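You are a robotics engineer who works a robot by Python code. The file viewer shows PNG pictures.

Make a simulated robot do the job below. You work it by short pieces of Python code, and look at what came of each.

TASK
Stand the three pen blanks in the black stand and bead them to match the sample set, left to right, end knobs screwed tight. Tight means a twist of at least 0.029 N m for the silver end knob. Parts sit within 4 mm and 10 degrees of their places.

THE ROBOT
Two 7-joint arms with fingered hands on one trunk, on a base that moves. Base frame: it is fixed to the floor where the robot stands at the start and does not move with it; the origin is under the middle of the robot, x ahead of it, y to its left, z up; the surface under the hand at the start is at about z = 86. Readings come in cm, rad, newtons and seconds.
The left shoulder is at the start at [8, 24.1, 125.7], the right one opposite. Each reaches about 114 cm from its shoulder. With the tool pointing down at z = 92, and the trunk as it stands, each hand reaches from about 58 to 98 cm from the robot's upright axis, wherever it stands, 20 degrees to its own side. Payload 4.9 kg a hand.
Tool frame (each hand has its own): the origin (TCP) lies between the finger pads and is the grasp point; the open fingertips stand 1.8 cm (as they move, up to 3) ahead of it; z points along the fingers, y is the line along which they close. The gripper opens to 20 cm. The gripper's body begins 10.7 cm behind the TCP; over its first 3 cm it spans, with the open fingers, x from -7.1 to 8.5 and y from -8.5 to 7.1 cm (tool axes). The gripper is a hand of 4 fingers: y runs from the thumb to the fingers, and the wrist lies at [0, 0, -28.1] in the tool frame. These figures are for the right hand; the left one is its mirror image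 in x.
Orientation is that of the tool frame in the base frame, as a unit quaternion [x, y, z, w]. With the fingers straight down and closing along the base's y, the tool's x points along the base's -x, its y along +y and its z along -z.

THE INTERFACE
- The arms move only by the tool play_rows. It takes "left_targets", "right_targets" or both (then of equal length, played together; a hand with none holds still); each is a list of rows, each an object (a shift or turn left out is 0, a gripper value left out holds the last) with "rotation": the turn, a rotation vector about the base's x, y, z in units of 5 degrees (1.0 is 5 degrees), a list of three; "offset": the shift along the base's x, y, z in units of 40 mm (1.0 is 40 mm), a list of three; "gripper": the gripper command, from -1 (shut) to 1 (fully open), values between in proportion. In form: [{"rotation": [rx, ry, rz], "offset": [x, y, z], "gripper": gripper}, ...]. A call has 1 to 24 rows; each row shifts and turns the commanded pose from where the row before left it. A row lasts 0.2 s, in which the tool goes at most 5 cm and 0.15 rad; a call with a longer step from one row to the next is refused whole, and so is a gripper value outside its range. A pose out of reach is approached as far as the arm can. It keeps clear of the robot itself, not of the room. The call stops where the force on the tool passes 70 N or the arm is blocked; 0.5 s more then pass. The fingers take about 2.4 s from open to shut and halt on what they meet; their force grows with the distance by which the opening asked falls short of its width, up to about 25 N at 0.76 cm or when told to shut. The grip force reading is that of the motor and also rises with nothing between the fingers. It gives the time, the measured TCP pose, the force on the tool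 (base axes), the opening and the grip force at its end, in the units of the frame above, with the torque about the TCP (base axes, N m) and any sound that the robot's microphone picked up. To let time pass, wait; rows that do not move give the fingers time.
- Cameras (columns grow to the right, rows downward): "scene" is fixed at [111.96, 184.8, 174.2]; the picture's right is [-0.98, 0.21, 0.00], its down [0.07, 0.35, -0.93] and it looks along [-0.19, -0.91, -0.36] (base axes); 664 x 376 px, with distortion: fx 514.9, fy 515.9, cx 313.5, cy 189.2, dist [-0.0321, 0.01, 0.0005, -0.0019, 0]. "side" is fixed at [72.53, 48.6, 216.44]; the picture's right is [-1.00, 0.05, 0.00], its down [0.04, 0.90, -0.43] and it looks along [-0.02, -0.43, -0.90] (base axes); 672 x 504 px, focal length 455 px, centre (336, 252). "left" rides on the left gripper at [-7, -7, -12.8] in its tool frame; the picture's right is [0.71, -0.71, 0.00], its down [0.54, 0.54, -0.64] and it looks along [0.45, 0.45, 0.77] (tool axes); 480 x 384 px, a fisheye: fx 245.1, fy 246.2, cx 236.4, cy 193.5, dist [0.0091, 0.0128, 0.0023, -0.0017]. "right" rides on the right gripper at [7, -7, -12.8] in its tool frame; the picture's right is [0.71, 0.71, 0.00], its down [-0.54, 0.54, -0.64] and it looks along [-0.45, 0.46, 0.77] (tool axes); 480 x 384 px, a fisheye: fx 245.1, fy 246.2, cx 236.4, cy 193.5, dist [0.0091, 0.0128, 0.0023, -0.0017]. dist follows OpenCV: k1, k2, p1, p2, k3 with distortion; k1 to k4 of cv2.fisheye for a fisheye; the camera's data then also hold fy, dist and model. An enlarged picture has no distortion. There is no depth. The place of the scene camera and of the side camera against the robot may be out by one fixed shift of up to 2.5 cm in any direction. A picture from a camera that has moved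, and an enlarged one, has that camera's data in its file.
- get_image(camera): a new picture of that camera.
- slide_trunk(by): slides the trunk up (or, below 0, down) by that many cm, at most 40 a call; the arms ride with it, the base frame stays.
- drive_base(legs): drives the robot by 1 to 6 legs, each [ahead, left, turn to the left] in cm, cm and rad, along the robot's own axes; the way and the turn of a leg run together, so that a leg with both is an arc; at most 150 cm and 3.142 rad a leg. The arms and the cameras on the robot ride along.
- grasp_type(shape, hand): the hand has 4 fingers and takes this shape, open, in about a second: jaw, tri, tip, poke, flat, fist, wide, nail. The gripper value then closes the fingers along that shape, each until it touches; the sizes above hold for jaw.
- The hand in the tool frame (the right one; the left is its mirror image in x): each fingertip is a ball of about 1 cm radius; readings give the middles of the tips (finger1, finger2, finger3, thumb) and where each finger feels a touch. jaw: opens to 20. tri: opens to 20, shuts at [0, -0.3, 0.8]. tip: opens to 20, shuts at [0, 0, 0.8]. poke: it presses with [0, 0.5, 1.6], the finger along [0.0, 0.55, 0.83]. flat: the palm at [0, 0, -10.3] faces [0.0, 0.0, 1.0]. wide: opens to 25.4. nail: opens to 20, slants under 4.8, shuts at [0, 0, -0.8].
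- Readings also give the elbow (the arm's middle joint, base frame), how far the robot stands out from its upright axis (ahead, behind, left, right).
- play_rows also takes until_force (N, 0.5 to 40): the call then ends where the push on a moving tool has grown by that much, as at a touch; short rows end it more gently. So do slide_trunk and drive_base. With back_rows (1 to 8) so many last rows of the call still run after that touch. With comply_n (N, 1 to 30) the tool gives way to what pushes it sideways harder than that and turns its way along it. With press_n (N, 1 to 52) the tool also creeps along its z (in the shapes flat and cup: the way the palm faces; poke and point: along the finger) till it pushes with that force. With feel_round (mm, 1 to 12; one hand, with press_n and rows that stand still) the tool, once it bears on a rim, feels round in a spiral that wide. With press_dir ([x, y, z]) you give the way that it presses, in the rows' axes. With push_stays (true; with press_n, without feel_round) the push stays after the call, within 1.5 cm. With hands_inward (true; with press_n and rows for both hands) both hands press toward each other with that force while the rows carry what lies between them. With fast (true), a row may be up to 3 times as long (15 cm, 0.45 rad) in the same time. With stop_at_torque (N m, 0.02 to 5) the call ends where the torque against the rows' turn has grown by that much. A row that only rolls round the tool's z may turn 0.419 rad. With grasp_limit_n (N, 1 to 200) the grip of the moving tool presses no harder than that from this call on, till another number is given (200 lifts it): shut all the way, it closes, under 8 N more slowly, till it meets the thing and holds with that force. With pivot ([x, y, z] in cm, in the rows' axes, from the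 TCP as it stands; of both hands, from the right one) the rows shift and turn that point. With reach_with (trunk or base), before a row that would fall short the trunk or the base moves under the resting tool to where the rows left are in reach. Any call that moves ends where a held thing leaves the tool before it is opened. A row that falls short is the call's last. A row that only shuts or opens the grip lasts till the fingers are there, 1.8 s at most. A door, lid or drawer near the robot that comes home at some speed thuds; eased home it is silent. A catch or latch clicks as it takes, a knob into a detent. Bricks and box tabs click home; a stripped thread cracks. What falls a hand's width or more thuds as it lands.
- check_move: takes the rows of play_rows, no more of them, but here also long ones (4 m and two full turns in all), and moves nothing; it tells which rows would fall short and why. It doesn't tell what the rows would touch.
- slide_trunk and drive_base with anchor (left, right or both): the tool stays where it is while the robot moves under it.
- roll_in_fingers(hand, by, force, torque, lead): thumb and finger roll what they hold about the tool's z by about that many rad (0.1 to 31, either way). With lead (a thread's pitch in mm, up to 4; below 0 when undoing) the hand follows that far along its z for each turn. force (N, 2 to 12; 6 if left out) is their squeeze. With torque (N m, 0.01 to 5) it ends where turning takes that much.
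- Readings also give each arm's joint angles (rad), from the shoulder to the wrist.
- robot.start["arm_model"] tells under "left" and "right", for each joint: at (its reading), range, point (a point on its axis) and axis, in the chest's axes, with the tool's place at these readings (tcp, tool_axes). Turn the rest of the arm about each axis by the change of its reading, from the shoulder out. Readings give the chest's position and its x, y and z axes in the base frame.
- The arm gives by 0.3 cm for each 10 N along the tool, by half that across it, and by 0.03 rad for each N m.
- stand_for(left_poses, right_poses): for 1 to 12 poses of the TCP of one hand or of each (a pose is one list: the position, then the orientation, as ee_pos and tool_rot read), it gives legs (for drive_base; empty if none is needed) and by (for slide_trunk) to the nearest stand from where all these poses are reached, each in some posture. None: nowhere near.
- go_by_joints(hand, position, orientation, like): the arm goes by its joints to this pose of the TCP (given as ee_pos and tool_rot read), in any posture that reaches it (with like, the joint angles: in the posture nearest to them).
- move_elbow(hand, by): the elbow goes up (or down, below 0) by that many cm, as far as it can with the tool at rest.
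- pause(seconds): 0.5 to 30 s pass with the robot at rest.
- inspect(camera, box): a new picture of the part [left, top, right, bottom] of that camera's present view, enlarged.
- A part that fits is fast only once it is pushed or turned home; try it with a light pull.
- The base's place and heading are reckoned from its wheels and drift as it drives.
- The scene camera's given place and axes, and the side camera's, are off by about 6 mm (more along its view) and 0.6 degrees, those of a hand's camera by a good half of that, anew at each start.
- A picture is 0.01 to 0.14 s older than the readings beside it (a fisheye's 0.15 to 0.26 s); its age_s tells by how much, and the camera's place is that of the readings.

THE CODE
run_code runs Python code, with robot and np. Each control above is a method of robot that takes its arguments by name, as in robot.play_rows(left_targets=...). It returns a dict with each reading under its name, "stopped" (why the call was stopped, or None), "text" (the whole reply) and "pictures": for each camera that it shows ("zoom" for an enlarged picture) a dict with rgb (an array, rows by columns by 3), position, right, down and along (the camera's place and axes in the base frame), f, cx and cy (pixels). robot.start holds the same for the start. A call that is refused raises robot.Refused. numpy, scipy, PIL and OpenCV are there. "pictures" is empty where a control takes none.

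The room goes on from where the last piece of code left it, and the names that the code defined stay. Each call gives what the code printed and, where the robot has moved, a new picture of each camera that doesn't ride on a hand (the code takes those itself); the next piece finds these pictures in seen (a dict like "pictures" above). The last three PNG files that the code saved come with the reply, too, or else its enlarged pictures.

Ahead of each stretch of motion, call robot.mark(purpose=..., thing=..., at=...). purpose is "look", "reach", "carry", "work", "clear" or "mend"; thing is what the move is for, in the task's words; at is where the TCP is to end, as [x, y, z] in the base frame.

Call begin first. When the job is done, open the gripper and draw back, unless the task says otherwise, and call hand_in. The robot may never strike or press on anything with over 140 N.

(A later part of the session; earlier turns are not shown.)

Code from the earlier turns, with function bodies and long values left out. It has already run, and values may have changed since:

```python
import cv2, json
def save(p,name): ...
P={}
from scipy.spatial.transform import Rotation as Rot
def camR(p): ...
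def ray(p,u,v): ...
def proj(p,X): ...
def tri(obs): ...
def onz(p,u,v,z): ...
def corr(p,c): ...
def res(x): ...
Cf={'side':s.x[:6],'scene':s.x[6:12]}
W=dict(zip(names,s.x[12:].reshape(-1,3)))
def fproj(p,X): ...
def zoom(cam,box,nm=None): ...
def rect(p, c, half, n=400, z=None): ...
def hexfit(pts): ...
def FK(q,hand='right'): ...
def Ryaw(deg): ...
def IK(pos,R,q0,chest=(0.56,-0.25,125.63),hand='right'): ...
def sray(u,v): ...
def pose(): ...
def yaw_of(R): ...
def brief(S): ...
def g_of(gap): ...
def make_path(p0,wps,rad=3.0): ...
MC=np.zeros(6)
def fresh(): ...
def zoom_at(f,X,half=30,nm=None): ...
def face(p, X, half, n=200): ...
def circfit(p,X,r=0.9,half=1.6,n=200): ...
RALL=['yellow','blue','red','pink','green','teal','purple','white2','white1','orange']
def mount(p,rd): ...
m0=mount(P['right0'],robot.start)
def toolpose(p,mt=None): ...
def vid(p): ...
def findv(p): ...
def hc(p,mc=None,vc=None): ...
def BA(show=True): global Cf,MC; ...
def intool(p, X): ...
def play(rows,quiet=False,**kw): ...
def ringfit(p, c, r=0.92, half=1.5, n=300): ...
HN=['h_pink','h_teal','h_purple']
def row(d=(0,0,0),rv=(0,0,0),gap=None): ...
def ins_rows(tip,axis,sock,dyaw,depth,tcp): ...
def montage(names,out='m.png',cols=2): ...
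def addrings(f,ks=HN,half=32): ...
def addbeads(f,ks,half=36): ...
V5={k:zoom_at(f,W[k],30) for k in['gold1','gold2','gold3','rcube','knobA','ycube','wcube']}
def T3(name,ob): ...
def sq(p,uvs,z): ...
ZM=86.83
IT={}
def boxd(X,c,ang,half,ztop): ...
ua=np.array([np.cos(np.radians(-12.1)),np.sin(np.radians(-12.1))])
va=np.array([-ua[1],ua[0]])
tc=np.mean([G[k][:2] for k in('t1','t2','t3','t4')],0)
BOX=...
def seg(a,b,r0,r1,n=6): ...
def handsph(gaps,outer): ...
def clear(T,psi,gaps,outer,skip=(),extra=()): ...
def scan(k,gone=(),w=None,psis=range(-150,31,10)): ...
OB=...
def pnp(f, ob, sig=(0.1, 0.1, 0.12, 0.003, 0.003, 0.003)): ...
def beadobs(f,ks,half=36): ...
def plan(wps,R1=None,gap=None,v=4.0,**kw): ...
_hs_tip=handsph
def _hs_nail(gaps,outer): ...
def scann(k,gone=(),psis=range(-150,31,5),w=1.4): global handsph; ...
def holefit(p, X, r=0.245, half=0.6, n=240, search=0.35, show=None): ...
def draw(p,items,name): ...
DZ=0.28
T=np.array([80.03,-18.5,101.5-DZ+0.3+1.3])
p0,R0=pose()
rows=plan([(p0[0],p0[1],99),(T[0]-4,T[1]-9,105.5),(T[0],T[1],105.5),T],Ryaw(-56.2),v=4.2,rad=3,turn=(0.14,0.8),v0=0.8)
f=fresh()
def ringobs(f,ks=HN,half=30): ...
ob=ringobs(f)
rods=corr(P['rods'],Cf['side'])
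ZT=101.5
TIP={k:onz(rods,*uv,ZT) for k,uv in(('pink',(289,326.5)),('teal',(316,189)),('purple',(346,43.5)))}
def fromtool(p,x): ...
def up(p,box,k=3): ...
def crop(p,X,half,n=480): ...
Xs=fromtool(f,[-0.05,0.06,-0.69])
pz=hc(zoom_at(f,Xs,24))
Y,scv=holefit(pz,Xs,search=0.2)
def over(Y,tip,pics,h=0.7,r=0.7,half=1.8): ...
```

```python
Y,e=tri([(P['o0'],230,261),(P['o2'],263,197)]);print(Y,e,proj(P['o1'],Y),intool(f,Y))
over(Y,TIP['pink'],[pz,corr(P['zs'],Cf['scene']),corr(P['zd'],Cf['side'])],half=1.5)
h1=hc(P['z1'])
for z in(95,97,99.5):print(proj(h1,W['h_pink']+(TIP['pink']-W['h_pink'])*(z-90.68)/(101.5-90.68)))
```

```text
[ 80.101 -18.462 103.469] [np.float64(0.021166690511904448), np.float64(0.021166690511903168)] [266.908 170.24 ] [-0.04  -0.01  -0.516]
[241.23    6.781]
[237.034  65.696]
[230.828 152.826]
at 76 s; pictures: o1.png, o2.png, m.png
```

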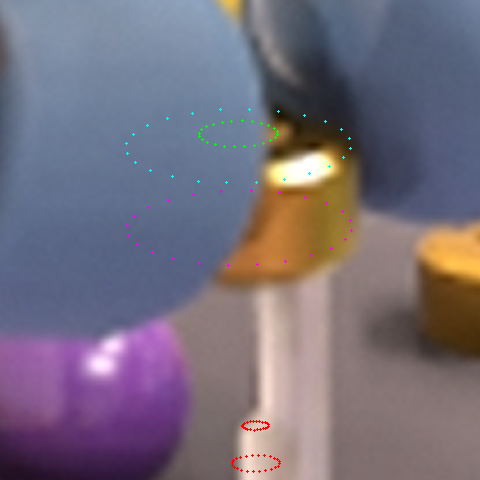

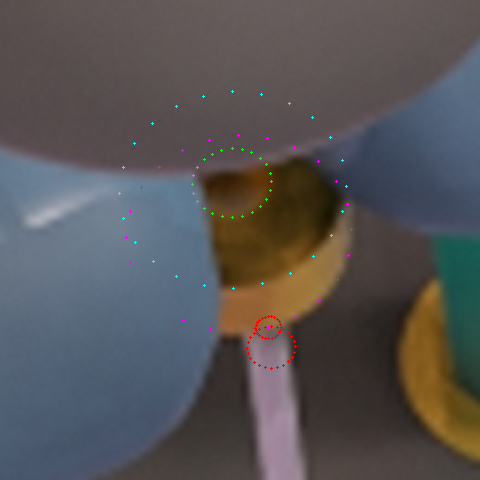

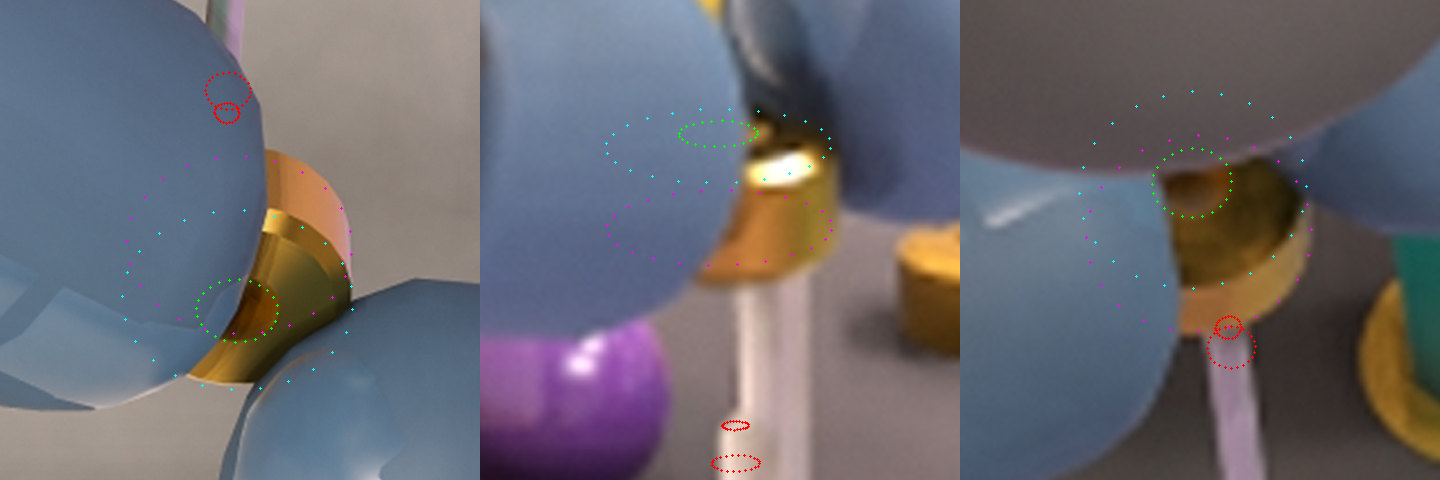

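```python
d=np.array([-0.11,-0.19,0])
rows=[row(d+[0,0,-0.25]),row([0,0,-0.3]),row([0,0,-0.25])]+[row([0,0,-0.22])]*6+[row([0,0,-0.35])]+[row([0,0,-0.5])]*11+[row([0,0,-0.3]),row([0,0,-0.15])]
print(sum(r['offset'][2] for r in rows)*4,len(rows))
play(rows,until_force=2)
f=fresh();save(f,'r.png');zoom('right',[195,130,275,230],'z1');zoom('scene',[270,170,300,200],'zs')
```

```text
-8.42 23
t 81.1 pos [79.97, -18.65, 94.51] yaw -56.4 z-axis [ 0.003 -0.004 -1.   ] F [0.1, 1.8, 0.7] T [-0.01, 0.0, 0.0] gap 0.61 grip 4.8 stopped stopped in row 23 (right hand): the force on the tool changed by as much as was asked; the commanded pose now lies on the row's line, as far along as the tool got
  tips [[12.13, 0.01, 0.42], [0.0, 1.25, -0.81], [-12.07, 0.09, 0.27], [0.04, -1.18, -0.83]] q [0.583, 1.51, -1.553, 1.384, 1.501, -1.574, 0.215] chest [0.7, -0.12, 125.67]
  extra {'right_touch': [None, [-0.07, 0.71, 0.05], None, [-0.05, -0.59, 0.12]], "right joints allow a turn about the tool's z of": [2.793, -3.142], 'stopped in row 23 (right hand)': "the force on the tool changed by as much as was asked; the commanded pose now lies on the row's line, as far along as the tool got"}
at 81 s; pictures: scene, side, r.png, z1.png, zs.png
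```

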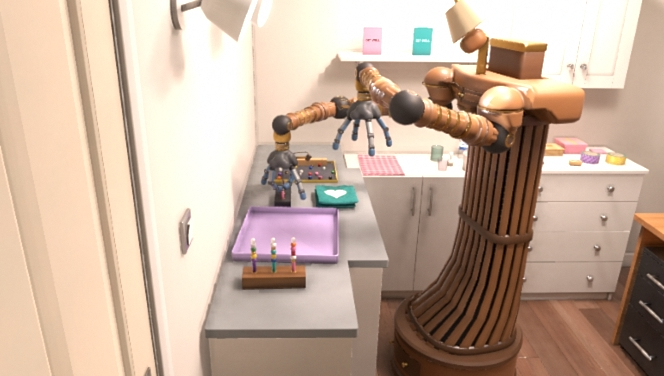

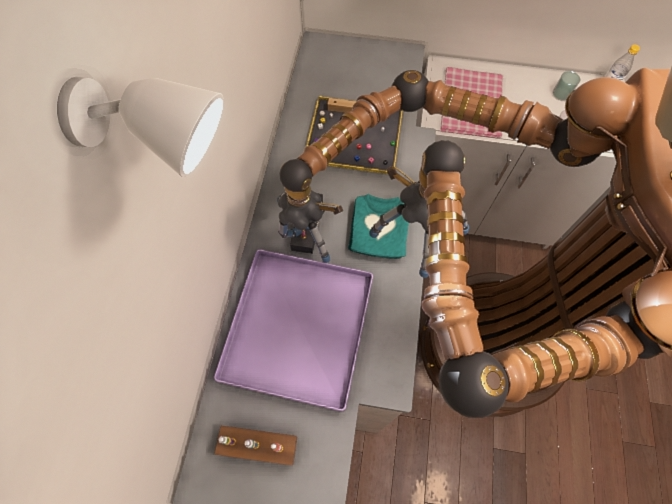

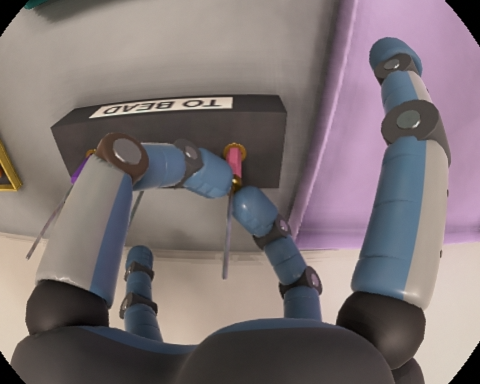

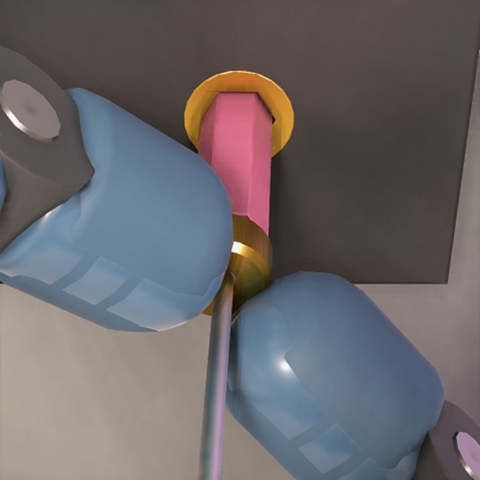

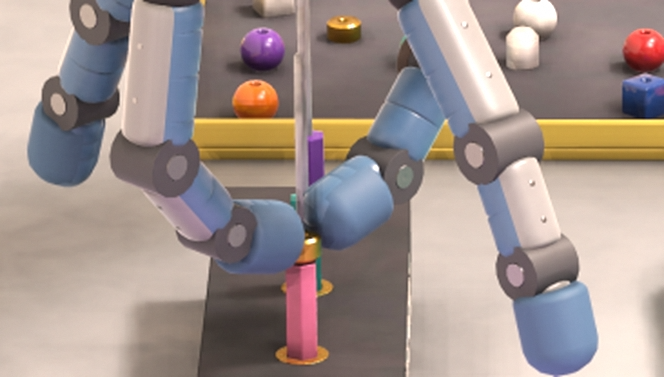

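```python
IT.pop('gold2')
ORDER=['white2','rcube','pink','orange','blue','ycube','teal','gold3','white1','purple','yellow','gold1','green','wcube','knobA','knobB','knobC']
WID={'round':1.8,'gold':1.0,'cube':1.4,'knob':1.35}
def scan2(k,gone,shape,psis=np.arange(-150,30,3),outer=(0,.2,.4),extra=0.9,off=(0,0)):
    global handsph
    handsph=_hs_nail if shape=='nail' else _hs_tip
    T=np.r_[IT[k]['c'][:2]+off,ZM+(0.25 if shape=='nail' else 1.95)];w=WID[IT[k]['kind']];out=[]
    for psi in psis:
        a=clear(T,psi,(w,max(w,1.4)+extra),outer,(k,)+tuple(gone));out.append((min(a[0][0],a[1][0]),psi,a))
    handsph=_hs_tip
    return out
for i,k in enumerate(ORDER):
    for sh in('nail','tip'):
        o=scan2(k,ORDER[:i],sh);good=[int(x[1]) for x in o if x[0]>0.25];b=max(o,key=lambda x:x[0])
        print(k,sh,'best',b[1],b[2],'ok',good)
```

```text
white2 nail best 21 [(0.16, 'red'), (0.01, 'knobB')] ok []
white2 tip best 24 [(0.51, 'knobC'), (0.77, 'orange')] ok [21, 24, 27]
rcube nail best -102 [(-0.37, 'gold1'), (-0.24, 'pink')] ok []
rcube tip best -102 [(-0.24, 'rack'), (0.38, 'pink')] ok []
pink nail best -30 [(0.25, 'bcube'), (0.68, 'gold3')] ok []
pink tip best -24 [(1.26, 'red'), (1.32, 'gold3')] ok [-141, -138, -135, -132, -48, -45, -42, -39, -36, -33, -30, -27, -24, -21, -18, -3, 0, 3, 6, 9, 12, 15, 18, 21, 24]
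orange nail best -144 [(-0.76, 'rim+v'), (1.42, 'knobC')] ok []
orange tip best -63 [(-0.18, 'rim+u'), (3.43, 'wall')] ok []
blue nail best -117 [(0.68, 'knobB'), (0.7, 'rim-v')] ok [-123, -120, -117, -114, -93]
blue tip best -117 [(1.78, 'knobB'), (1.47, 'rim-v')] ok [-132, -129, -126, -123, -120, -117, -114, -111, -108, -105, -99, -96, -93, -90, -87, -84, -81, -78, -75, -72, 15, 18, 21, 24]
ycube nail best -72 [(-0.64, 'rim+u'), (-0.02, 'teal')] ok []
ycube tip best -138 [(0.16, 'rim+u'), (0.14, 'rim-v')] ok []
teal nail best -15 [(1.69, 'gold3'), (1.71, 'red')] ok [-42, -21, -18, -15, -12, -9, -6, -3, 0, 3, 6, 9]
teal tip best -18 [(2.0, 'gold3'), (1.94, 'pcube')] ok [-144, -141, -138, -135, -132, -129, -126, -123, -66, -63, -48, -45, -42, -39, -27, -24, -21, -18, -15, -12, -9, -6, -3, 0, 3, 6, 9, 12, 15, 18, 21, 24, 27]
gold3 nail best -15 [(1.0, 'purple'), (1.09, 'wall')] ok [-18, -15, -12, -9, -6, -3]
gold3 tip best -15 [(1.2, 'wcube'), (1.14, 'wall')] ok [-69, -66, -63, -60, -57, -54, -51, -42, -39, -36, -21, -18, -15, -12, -9, -6, -3, 0, 3, 6]
white1 nail best 18 [(-0.55, 'rim+u'), (-0.71, 'rack')] ok []
white1 tip best 21 [(-0.06, 'rim+u'), (-0.09, 'wall')] ok []
purple nail best -42 [(-0.33, 'rim+u'), (-0.14, 'wall')] ok []
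purple tip best -45 [(0.29, 'rim+u'), (0.31, 'wall')] ok [-45, 21]
yellow nail best -81 [(0.87, 'rack'), (0.54, 'knobC')] ok [-81, -78]
yellow tip best -81 [(1.26, 'knobA'), (1.23, 'knobC')] ok [-141, -138, -135, -132, -129, -102, -99, -96, -93, -90, -87, -84, -81, -78]
gold1 nail best -99 [(-0.18, 'rack'), (-0.18, 'red')] ok []
gold1 tip best -102 [(0.18, 'rack'), (-0.0, 'red')] ok []
green nail best -12 [(0.31, 'rim-u'), (1.68, 'knobC')] ok [-12]
green tip best -12 [(0.4, 'rim-u'), (2.19, 'red')] ok [-15, -12, -9]
wcube nail best 18 [(-0.18, 'rim+u'), (0.03, 'wall')] ok []
wcube tip best -51 [(0.31, 'rim+u'), (0.63, 'knobC')] ok [-51]
knobA nail best -117 [(0.61, 'rim+u'), (1.05, 'rim+u')] ok [-120, -117, -114, -111, -108, -105, -102, -99, -96, -93, -90, -87]
knobA tip best -105 [(1.7, 'rim+u'), (3.79, 'rim-v')] ok [-123, -120, -117, -114, -111, -108, -105, -102, -99, -96, -93, -90, -87, -84, -81]
knobB nail best -102 [(0.35, 'rim-u'), (0.32, 'pcube')] ok [-102]
knobB tip best 15 [(0.97, 'rack'), (1.15, 'knobC')] ok [-150, -147, -144, -135, -132, -126, -123, -120, -117, -105, -102, -99, -96, -87, -84, -81, -30, -27, -24, -21, -18, -15, -12, -9, -6, -3, 0, 3, 6, 9, 12, 15, 18, 21, 24, 27]
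knobC nail best -75 [(0.83, 'red'), (0.66, 'rim+v')] ok [-78, -75, -72]
knobC tip best 21 [(1.97, 'red'), (1.19, 'rim+u')] ok [-141, -138, -135, -132, -129, -126, -78, -75, -72, -69, -66, -63, -51, -48, -45, -42, -39, -36, -33, 9, 12, 15, 18, 21, 24, 27]
at 81 s; pictures: none, as the robot has not moved
```

```python
def onplane(p,uv,n,c):
    o,d=ray(p,*uv);return o+d*(c-o@n)/(d@n)
U3=np.r_[ua,0];V3=np.r_[va,0]
for p,bot,top,out in[(hc(P['cubes_v']),[(20,392),(480,305)],[(40,413),(480,328)],[(47,425),(480,340)]),(hc(V5['wcube']),[(0,346),(480,268)],[(0,385),(480,310)],[(0,401),(480,327)])]:
    b=[onz(p,*uv,ZM) for uv in bot];ui=np.mean([x@U3 for x in b]);t=[onplane(p,uv,U3,ui) for uv in top];zt_=np.mean([x[2] for x in t])
    print([round(x@U3,2) for x in b],[round(x@V3,2) for x in b],[round(x[2],2) for x in t],[round(onz(p,*uv,zt_)@U3,2) for uv in out])
st=corr(P['side_tray'],Cf['side']);sc=corr(P['scene_tray'],Cf['scene'])
for n,uv in[('t1',(135,63)),('t2',(605,123)),('t3',(46,420))]:
    X=onz(st,*uv,87.8);print(n,X@U3,X@V3)
print('box',tc@ua,tc@va)
for k in IT:print(k,round(IT[k]['c']@U3,2),round(IT[k]['c']@V3,2))
for i,X in enumerate([(77,-52,87.3),(73,-70,87.3),(48,-56,87.3)]):
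    P['c%d'%i]=crop(st,X,4.5);P['c%d'%(i+3)]=crop(sc,X,4.5)
montage(['c%d'%i for i in range(6)],cols=3)
zoom('scene',[235,120,295,215],'w1');zoom('side',[240,60,330,200],'w2')
```

```text
[np.float64(88.52), np.float64(88.49)] [np.float64(-56.0), np.float64(-43.82)] [np.float64(87.92), np.float64(87.74)] [np.float64(89.06), np.float64(88.82)]
[np.float64(88.66), np.float64(88.52)] [np.float64(-52.1), np.float64(-43.49)] [np.float64(87.78), np.float64(87.71)] [np.float64(89.12), np.float64(89.03)]
t1 88.79572242975621 -61.974766091694654
t2 56.90905750455768 -62.20288478184676
t3 88.73096795847395 -31.940787359543872
box 72.85447458296217 -47.06278763140164
yellow 77.86 -52.47
blue 69.97 -51.37
red 70.31 -41.23
pink 67.01 -41.87
green 58.67 -44.72
teal 79.3 -41.32
purple 85.71 -41.13
white2 74.81 -45.08
white1 86.13 -54.05
orange 85.64 -34.93
black 60.26 -36.12
gold1 69.27 -55.27
gold3 82.56 -44.82
rcube 65.29 -55.68
ycube 85.25 -50.75
wcube 85.57 -48.04
bcube 70.29 -36.17
pcube 65.3 -36.22
knobA 82.6 -53.71
knobB 62.97 -50.68
knobC 75.23 -41.82
at 81 s; pictures: m.png, w1.png, w2.png
```

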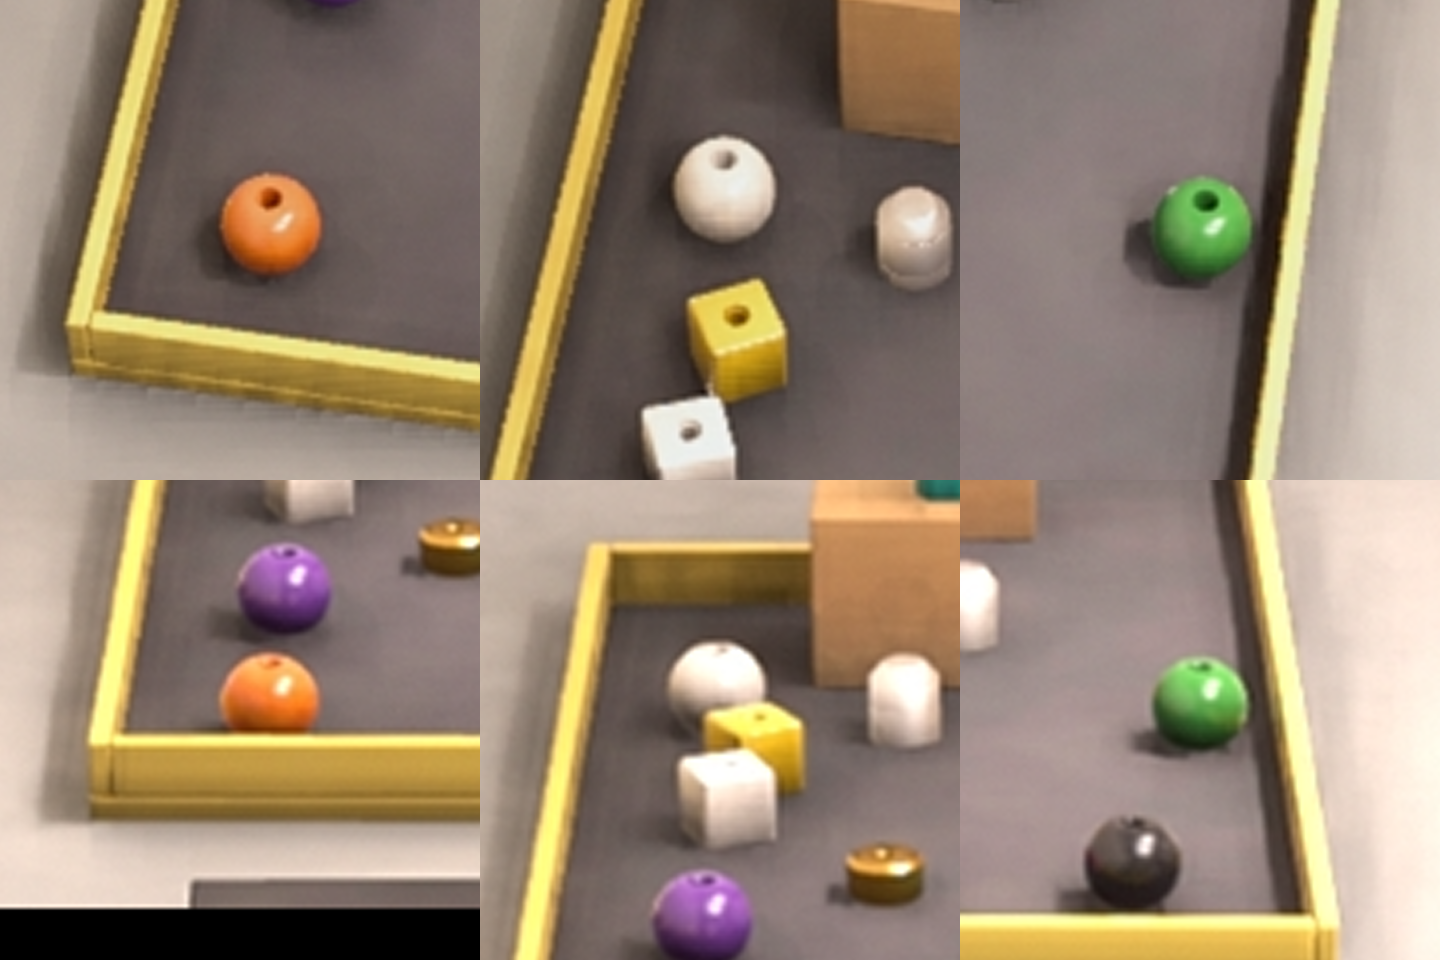

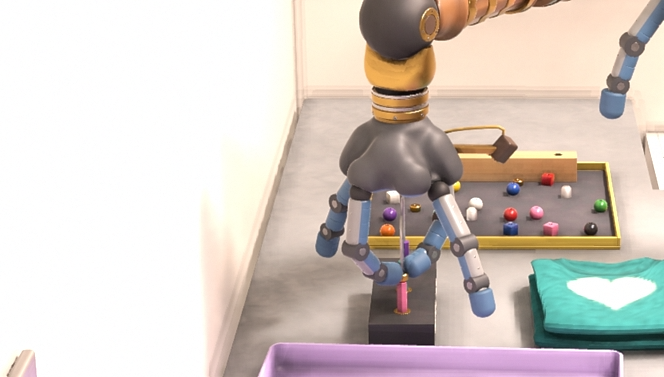

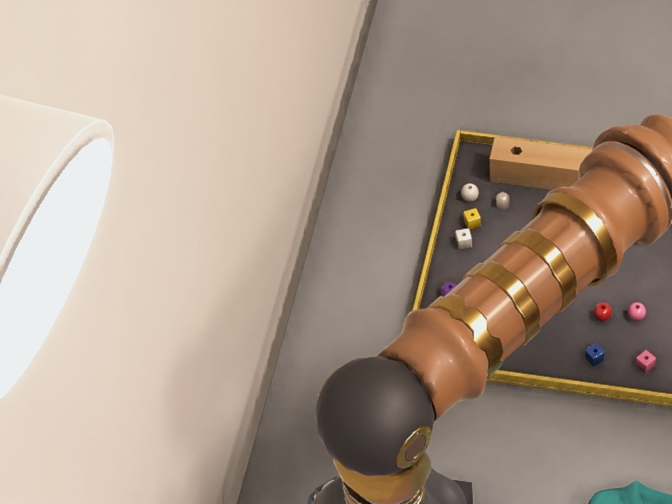

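```python
w2=corr(P['w2'],Cf['side']);print('counter edge u',[round(onz(w2,*uv,86.4)@U3,1) for uv in[(378,0),(240,500),(364,0),(225,500)]])
ZR=ZM-DZ   # mat height as the arm reads it
robot.mark(purpose='clear',thing='gold spacer bead',at=[80.0,-18.6,104.5])
play([row(gap=2.4)],quiet=True)
p0,R0=pose();play(plan([(p0[0],p0[1],104.8)],v=4),quiet=True)
T=np.r_[IT['white2']['c'][:2],ZR+1.9]
robot.mark(purpose='reach',thing='white round bead',at=T.tolist())
S=robot.grasp_type(shape='tip',hand='right')
p0,R0=pose()
rows=plan([(T[0]+2,T[1]+5,104.8),(T[0],T[1],98),T+[0,0,2.0]],Ryaw(24),gap=2.7,v=3.6,rad=4,turn=(0.05,0.75),v1=0.5)
print(len(rows));play(rows)
f=fresh();save(f,'r.png');zoom('scene',[272,168,296,196],'zs')
```

```text
counter edge u [np.float64(101.6), np.float64(100.7), np.float64(103.1), np.float64(102.1)]
18
t 89.3 pos [63.65, -60.0, 90.17] yaw 24.1 z-axis [-0.001  0.006 -1.   ] F [1.0, -0.5, 0.4] T [0.06, -0.03, 0.02] gap 2.6 grip 0.0 stopped None
  tips [[14.47, 0.0, -1.29], [-0.09, 2.17, 0.91], [-14.27, 0.0, -1.07], [-0.04, -2.34, 0.75]] q [1.34, 1.415, -1.566, 1.593, 1.417, -1.574, -1.738] chest [0.44, -0.29, 125.82]
  extra {"right joints allow a turn about the tool's z of": [4.887, -1.222]}
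at 89 s; pictures: scene, side, r.png, zs.png
```

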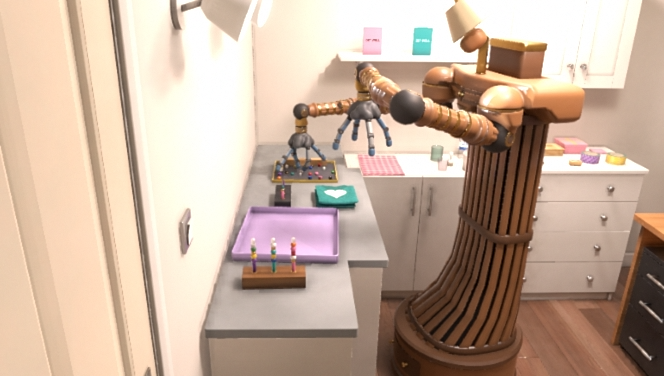

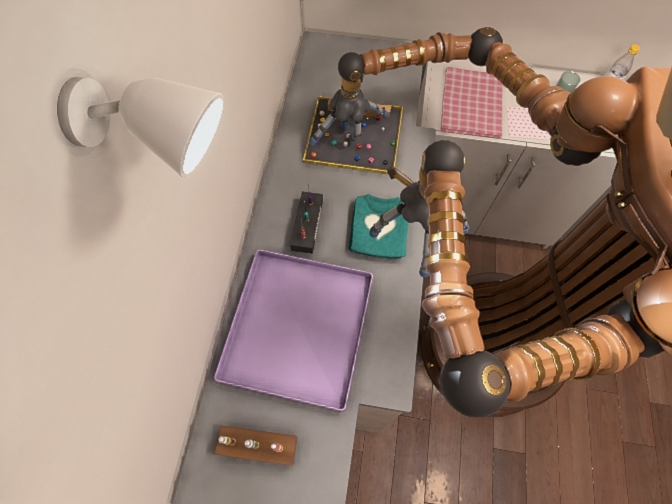

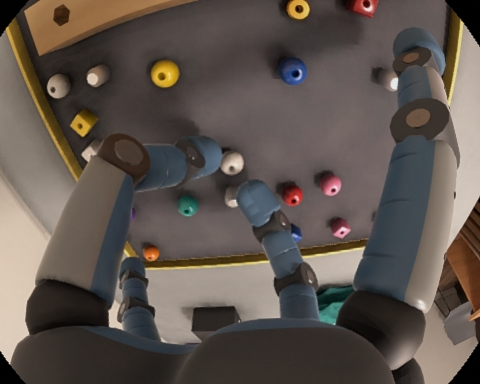

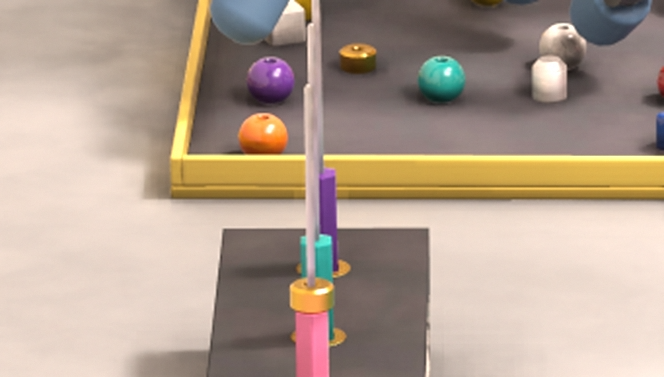

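```python
BOX['wall']=(ua*106+va*-40,-12.1,(5,100),200)
GONE=['gold2']
def visible(f,X,m=14):
    u,v=fproj(hc(f),X);return m<u<480-m and m<v<300
def locate(k):
    global f
    f=fresh()
    ks=[q for q in RALL+['black'] if q not in GONE and q!=k and q in W and visible(f,W[q])]
    ob=beadobs(f,ks)
    if IT[k]['kind']=='round':
        p=zoom_at(f,W[k],36);uv,rr,e=circfit(hc(p),W[k]);print('target',round(rr,3),round(e,3));ob.append((W[k],p,uv,1.5))
        pnp(f,ob);X=onz(hc(p),*uv,W[k][2]);print('moved',X-W[k])
    else:
        pnp(f,ob);X0=np.r_[IT[k]['c'][:2],{'cube':88.2,'gold':87.54,'knob':88.3}[IT[k]['kind']]];p=zoom_at(f,X0,30)
        if IT[k]['kind']=='knob':X,scv=holefit(hc(p),X0,r=0.36,half=0.9,search=0.4)
        else:X,scv=holefit(hc(p),X0,search=0.25)
        print('moved',X-X0,scv)
    draw(crop(hc(p),X,2.2),[(X,.245 if IT[k]['kind']!='knob' else .36,(0,255,0))] if IT[k]['kind']!='round' else [(X+[0,0,.85],.245,(0,255,0))],'d1')
    t=intool(f,X);zm=intool(f,np.r_[X[:2],ZM])[2]+DZ
    print('in tool',t,'mat at tool z',round(zm,2));return t,zm
t,zm=locate('white2')
zoom('side',[282,178,332,240],'rods')
```

```text
skip green 0.8736646207769381 0.032337713858625716
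skip purple 0.9304717962747042 0.03241749442516097
skip black 0.8896131196070994 0.04398180118325391
target 0.895 0.004
view [-0.044 -0.061 -0.016] [ 1.276  0.868 -0.057] rms 0.36
moved [-0.004 -0.01   0.   ]
in tool [-0.053 -0.007  2.662] mat at tool z 3.71
at 89 s; pictures: d1.png, rods.png
```

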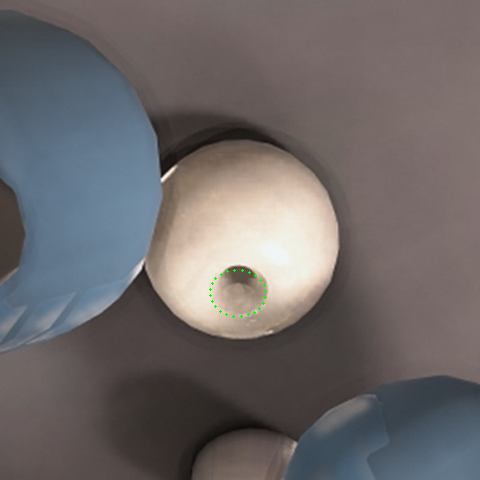

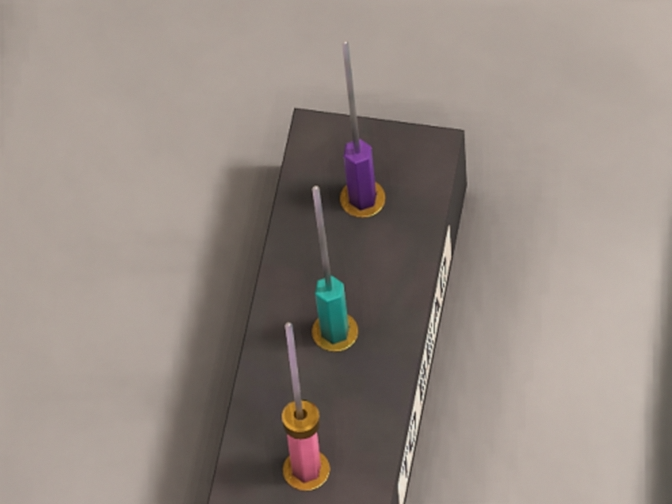

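```python
def descend(t,zm,bottom=1.9,margin=0.03,off=(0,-0.06),quiet=False):
    p0,R0=pose();d=R0.apply([t[0]-off[0],t[1]-off[1],0]);d[2]=0;L=zm-bottom-margin
    n=max(2,int(np.ceil((L-0.45)/0.48)));rows=[row((d if i==0 else 0*d)+[0,0,-(L-0.45)/n]) for i in range(n)]+[row([0,0,-0.22]),row([0,0,-0.13]),row([0,0,-0.1])]
    return play(rows,quiet=quiet,until_force=2)
descend(t,zm)
rows=[dict(row([0,0,0.001]),gripper=-1) for i in range(5)]
play(rows,grasp_limit_n=5)
f=fresh();zoom('right',[195,130,275,215],'z1')
```

```text
t 90.8 pos [63.71, -59.88, 88.51] yaw 24.1 z-axis [-0.001  0.006 -1.   ] F [0.2, 0.0, -0.2] T [0.02, 0.0, 0.0] gap 2.6 grip 0.0 stopped None
  tips [[14.47, 0.0, -1.29], [-0.03, 2.3, 0.79], [-14.64, 0.0, -1.35], [-0.04, -2.34, 0.75]] q [1.339, 1.393, -1.58, 1.587, 1.395, -1.559, -1.742] chest [0.44, -0.29, 125.82]
  extra {"right joints allow a turn about the tool's z of": [4.887, -1.222]}
t 92.9 pos [63.7, -59.88, 88.53] yaw 24.1 z-axis [-0.001  0.006 -1.   ] F [-0.7, 0.0, 0.7] T [-0.01, -0.03, 0.0] gap 1.19 grip 4.6 stopped None
  tips [[12.68, 0.0, 0.09], [-0.04, 1.5, 0.87], [-12.06, 0.0, 0.39], [0.03, -1.59, 0.81]] q [1.339, 1.393, -1.58, 1.587, 1.395, -1.559, -1.742] chest [0.43, -0.28, 125.82]
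  extra {'left_mean force': [0.01, -0.06, 0.04], 'right_mean force': [-0.03, 0.1, 0.43], 'right_touch': [None, [-0.15, 0.87, 0.92], None, [0.15, -0.85, 0.98]], "right joints allow a turn about the tool's z of": [4.887, -1.222]}
at 93 s; pictures: scene, side, z1.png
```

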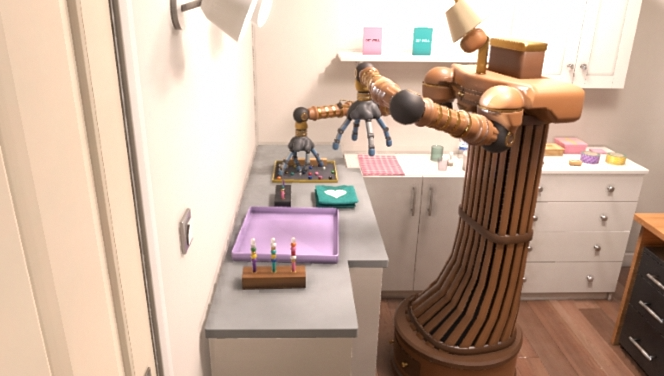

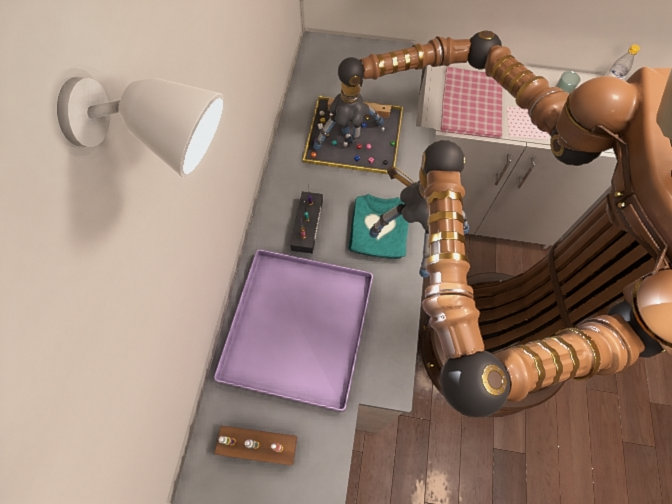

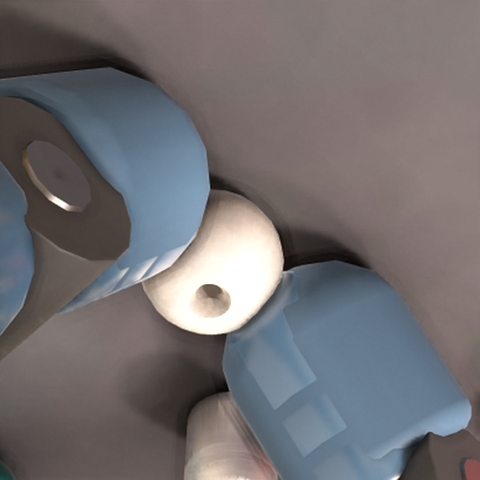

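```python
TIP['pink']=np.array([80.0,-18.62,101.5])
def carry(pen,name,zbottom=1.93,psi=-56.2,above=0.9,zseat=96,zclear=105.6,slow=True):
    global f
    tip=TIP[pen];T=np.array([tip[0],tip[1],tip[2]-DZ+above+zbottom])
    robot.mark(purpose='carry',thing=name,at=[float(T[0]),float(T[1]),zseat])
    p0,R0=pose();zc=max(zclear,T[2]+1.0)
    u=np.r_[T[:2]-p0[:2],0];L=np.linalg.norm(u);u/=L
    mid=np.r_[(p0+u*min(L*0.45,10))[:2],zc]
    rows=plan([(p0[0],p0[1],p0[2]+8),mid,(T[0],T[1],zc),T],Ryaw(psi),v=4.3,rad=3,turn=(0.12,0.85),v0=0.5,v1=0.6)
    play(rows);f=fresh()
GONE.append('white2')
carry('pink','white round bead')
save(f,'r.png');zoom('right',[195,125,275,210],'z1');zoom('scene',[272,160,296,184],'zs');zoom('side',[280,195,320,235],'zd');montage(['z1','zs','zd'],cols=3)
```

```text
t 94.8 pos [66.16, -53.72, 102.46] yaw 4.2 z-axis [ 0.002  0.002 -1.   ] F [0.5, -1.1, -0.6] T [0.05, 0.04, 0.02] gap 0.0 grip 0.9 stopped stopped in row 7 (right hand): the held thing left the tool; the commanded pose is now the measured one
  tips [[14.5, 0.03, -1.26], [0.01, 1.07, 0.86], [-14.5, 0.04, -1.21], [0.03, -1.13, 0.76]] q [1.244, 1.548, -1.429, 1.639, 1.553, -1.709, -1.253] chest [0.49, -0.46, 125.78]
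  extra {"right joints allow a turn about the tool's z of": [4.189, -1.745], 'heard': 'thud', 'stopped in row 7 (right hand)': 'the held thing left the tool; the commanded pose is now the measured one'}
at 95 s; pictures: scene, side, z1.png, zs.png, zd.png
```

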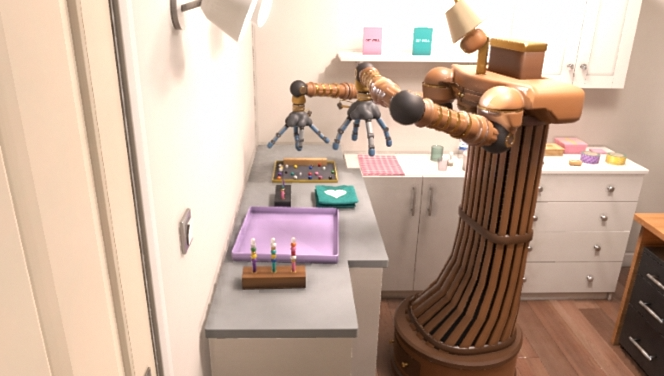

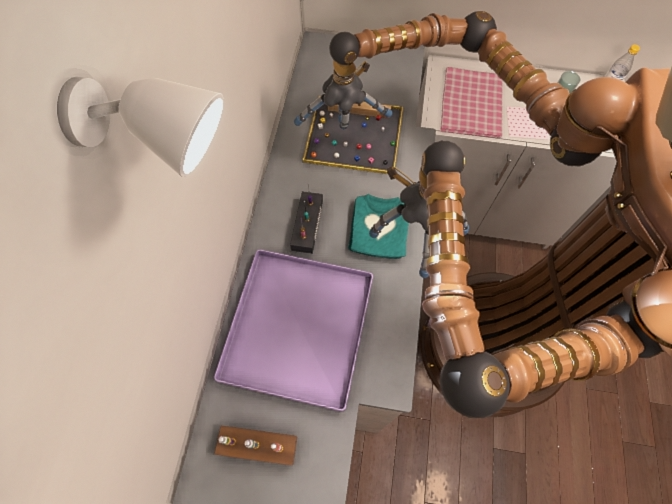

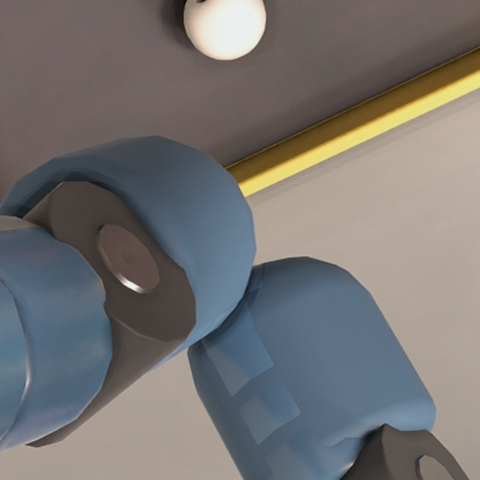

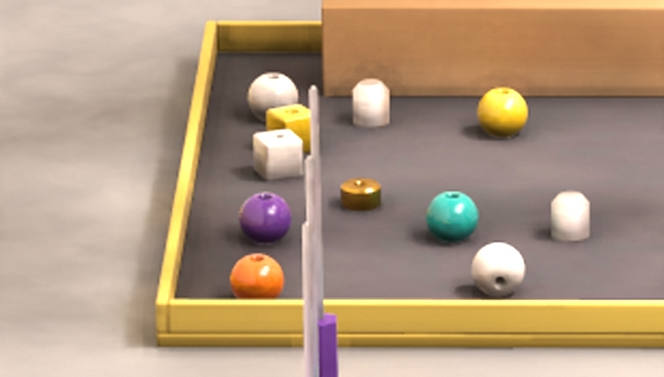

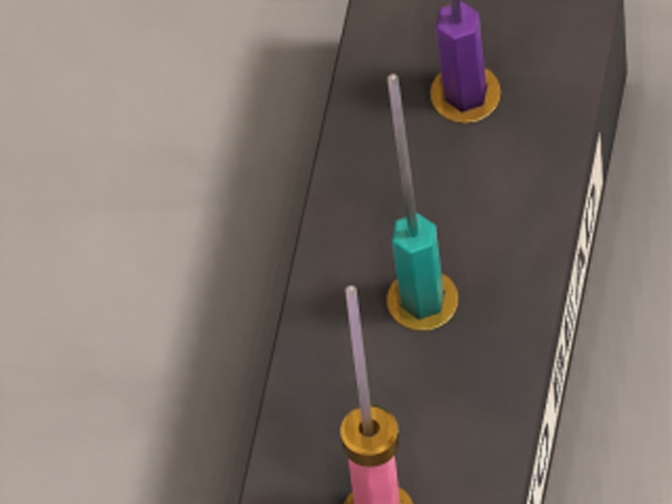

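```python
f=fresh();save(f,'r.png')
zoom('side',[295,85,415,175],'st2');zoom('scene',[262,150,350,186],'sc2')
X=onz(hc(P['z1']),225,20,87.66);print(X)
zoom_at(f,X,20,'z1');zoom('scene',[290,168,304,182],'zs');zoom('side',[325,145,350,165],'zd');montage(['z1','zs','zd','st2'],cols=2)
```

```text
[ 68.345 -51.406  87.66 ]
at 95 s; pictures: zs.png, zd.png, m.png
```

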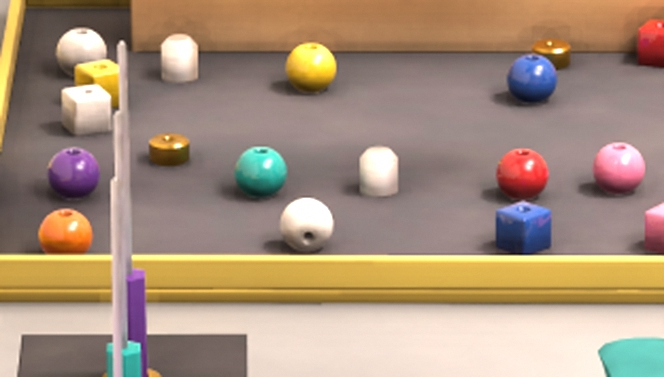

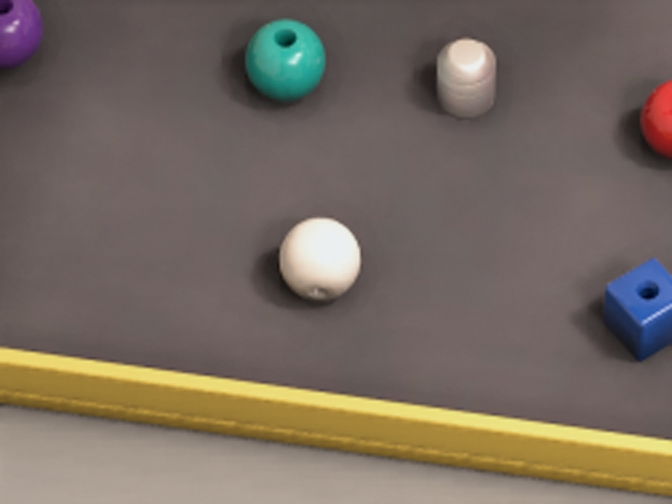

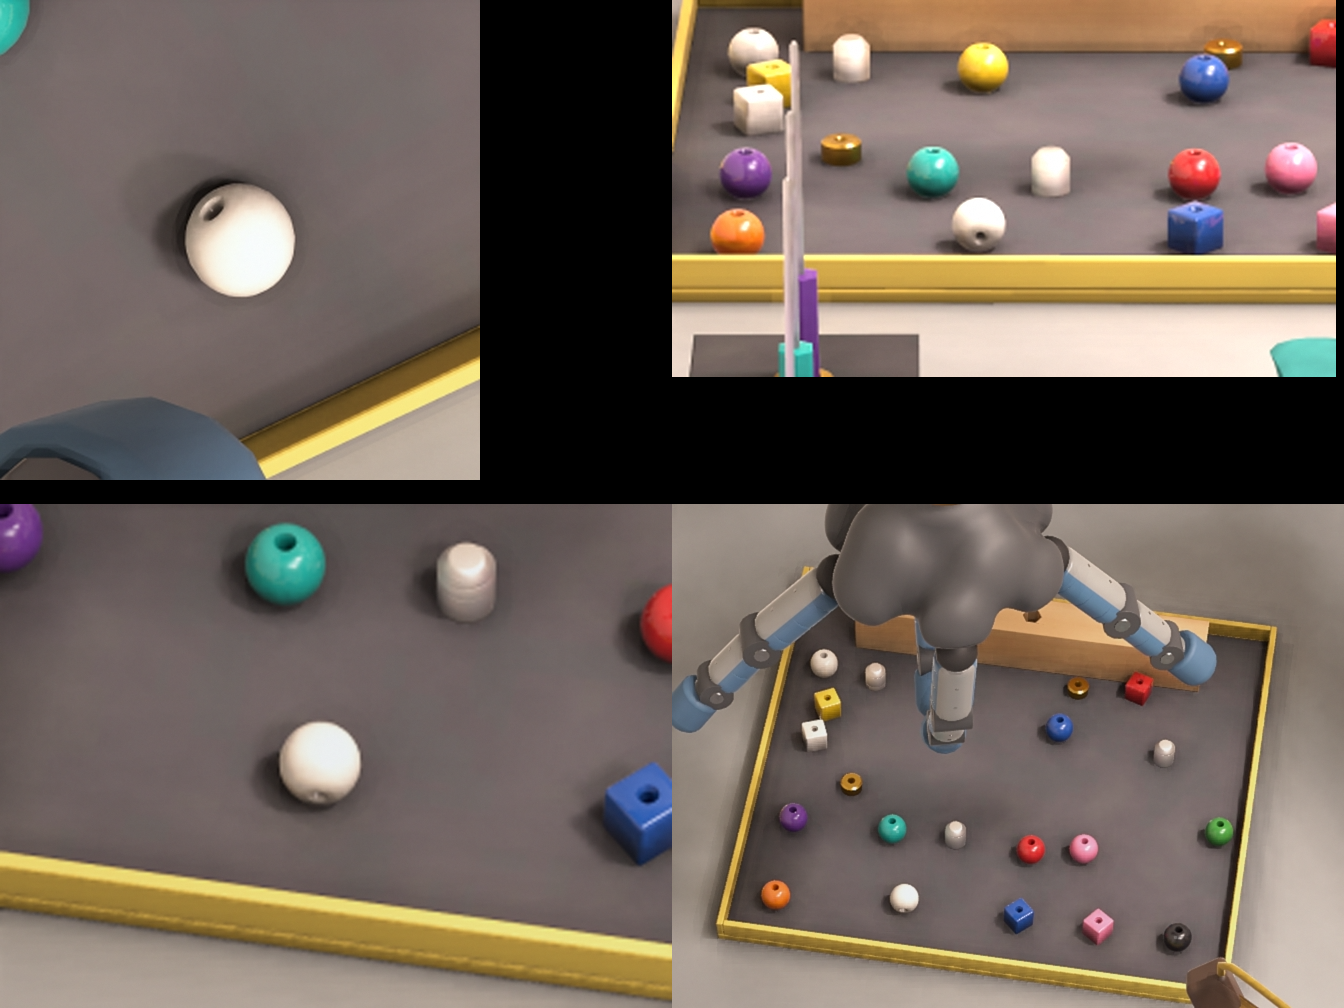

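```python
ks=[q for q in RALL if q not in GONE and visible(f,W[q])];pnp(f,beadobs(f,ks))
h1,zs,zd=hc(P['z1']),corr(P['zs'],Cf['scene']),corr(P['zd'],Cf['side'])
uv1,r1,e1=circfit(h1,X);uv2,r2,e2=circfit(zd,X);uv3,r3,e3=circfit(zs,X);print(r1,r2,r3,e1,e2,e3)
Cw,e=tri([(h1,*uv1),(zd,*uv2),(zs,*uv3)]);print(Cw,e)
def onsph(p,uv,C,R=0.86):
    o,d=ray(p,*uv);b=(o-C)@d;disc=b*b-((o-C)@(o-C)-R*R);t=-b-np.sqrt(max(disc,0));return (o+d*t-C)/R
print(onsph(h1,(212,208.5),onz(h1,*uv1,Cw[2])),onsph(zs,(308.5,236),onz(zs,*uv3,Cw[2])),onsph(zd,(319,292),onz(zd,*uv2,Cw[2])))
# upright round beads for comparison: centre height and the height of the hole's rim
print([ (k,round(W[k][2],3)) for k in ('teal','red')])
```

```text
view [-0.033 -0.049  0.027] [-0.283  0.121 -1.118] rms 0.26
0.8963993831132111 0.891444176479614 0.9019051670021987 0.003811698975871834 0.00423614734785366 0.009548813500840943
[ 68.32  -51.499  87.604] [np.float64(0.00756054988890689), np.float64(0.009741230538777686), np.float64(0.009418909415267773)]
[-0.129 -0.931  0.34 ] [ 0.111  0.988 -0.11 ] [ 0.066  0.997 -0.05 ]
[('teal', np.float64(87.598)), ('red', np.float64(87.598))]
at 95 s; pictures: 274_zoom.png, 275_zoom.png, 276_zoom.png
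```

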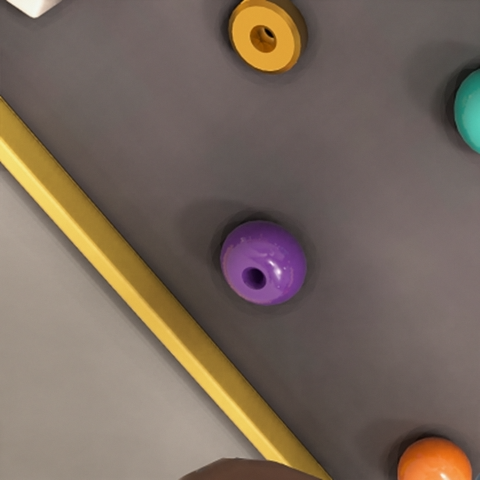

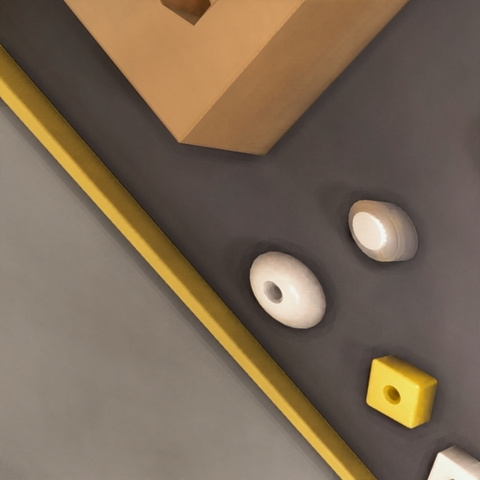

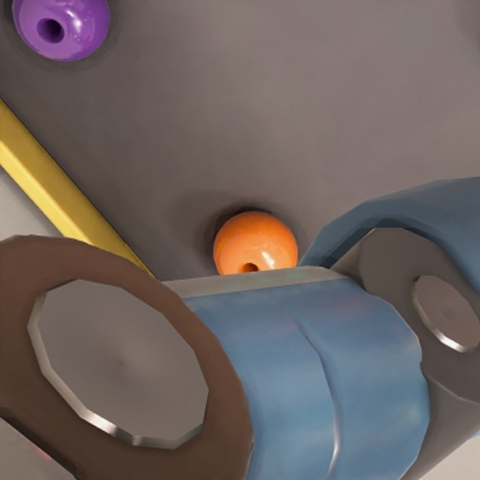

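```python
ZM=86.72;DZ=0.17;ZR=ZM-DZ
W['white2']=Cw.copy();IT['white2']['c']=Cw.copy();GONE.remove('white2')
OB=[o if o[0]!='white2' else ('white2old',)+o[1:] for o in OB]
e_=np.array([0.105,0.994,0]);T=np.r_[(Cw-0.48*e_)[:2],90.7]
robot.mark(purpose='mend',thing='white round bead',at=[float(T[0]),float(T[1]),89.7])
p0,R0=pose()
rows=plan([(T[0],T[1],96),T],Ryaw(-96),v=2.5,rad=2.5,turn=(0,0.8),v1=0.5);print(len(rows))
play(rows)
f=fresh();save(f,'r.png');zoom('right',[195,125,275,210],'z1');zoom('scene',[290,165,304,182],'zs')
```

```text
16
t 98.8 pos [68.34, -51.89, 90.8] yaw -96.0 z-axis [-0.    -0.003 -1.   ] F [0.2, 0.2, -0.1] T [0.01, 0.0, -0.01] gap 0.0 grip 5.0 stopped None
  tips [[12.7, -0.09, 0.11], [0.01, 0.71, 0.77], [-12.09, 0.05, 0.42], [-0.02, -0.77, 0.79]] q [1.19, 1.381, -1.517, 1.588, 1.377, -1.627, 0.492] chest [0.46, -0.21, 126.06]
  extra {"right joints allow a turn about the tool's z of": [2.618, -3.491]}
at 99 s; pictures: scene, side, r.png, z1.png, zs.png
```

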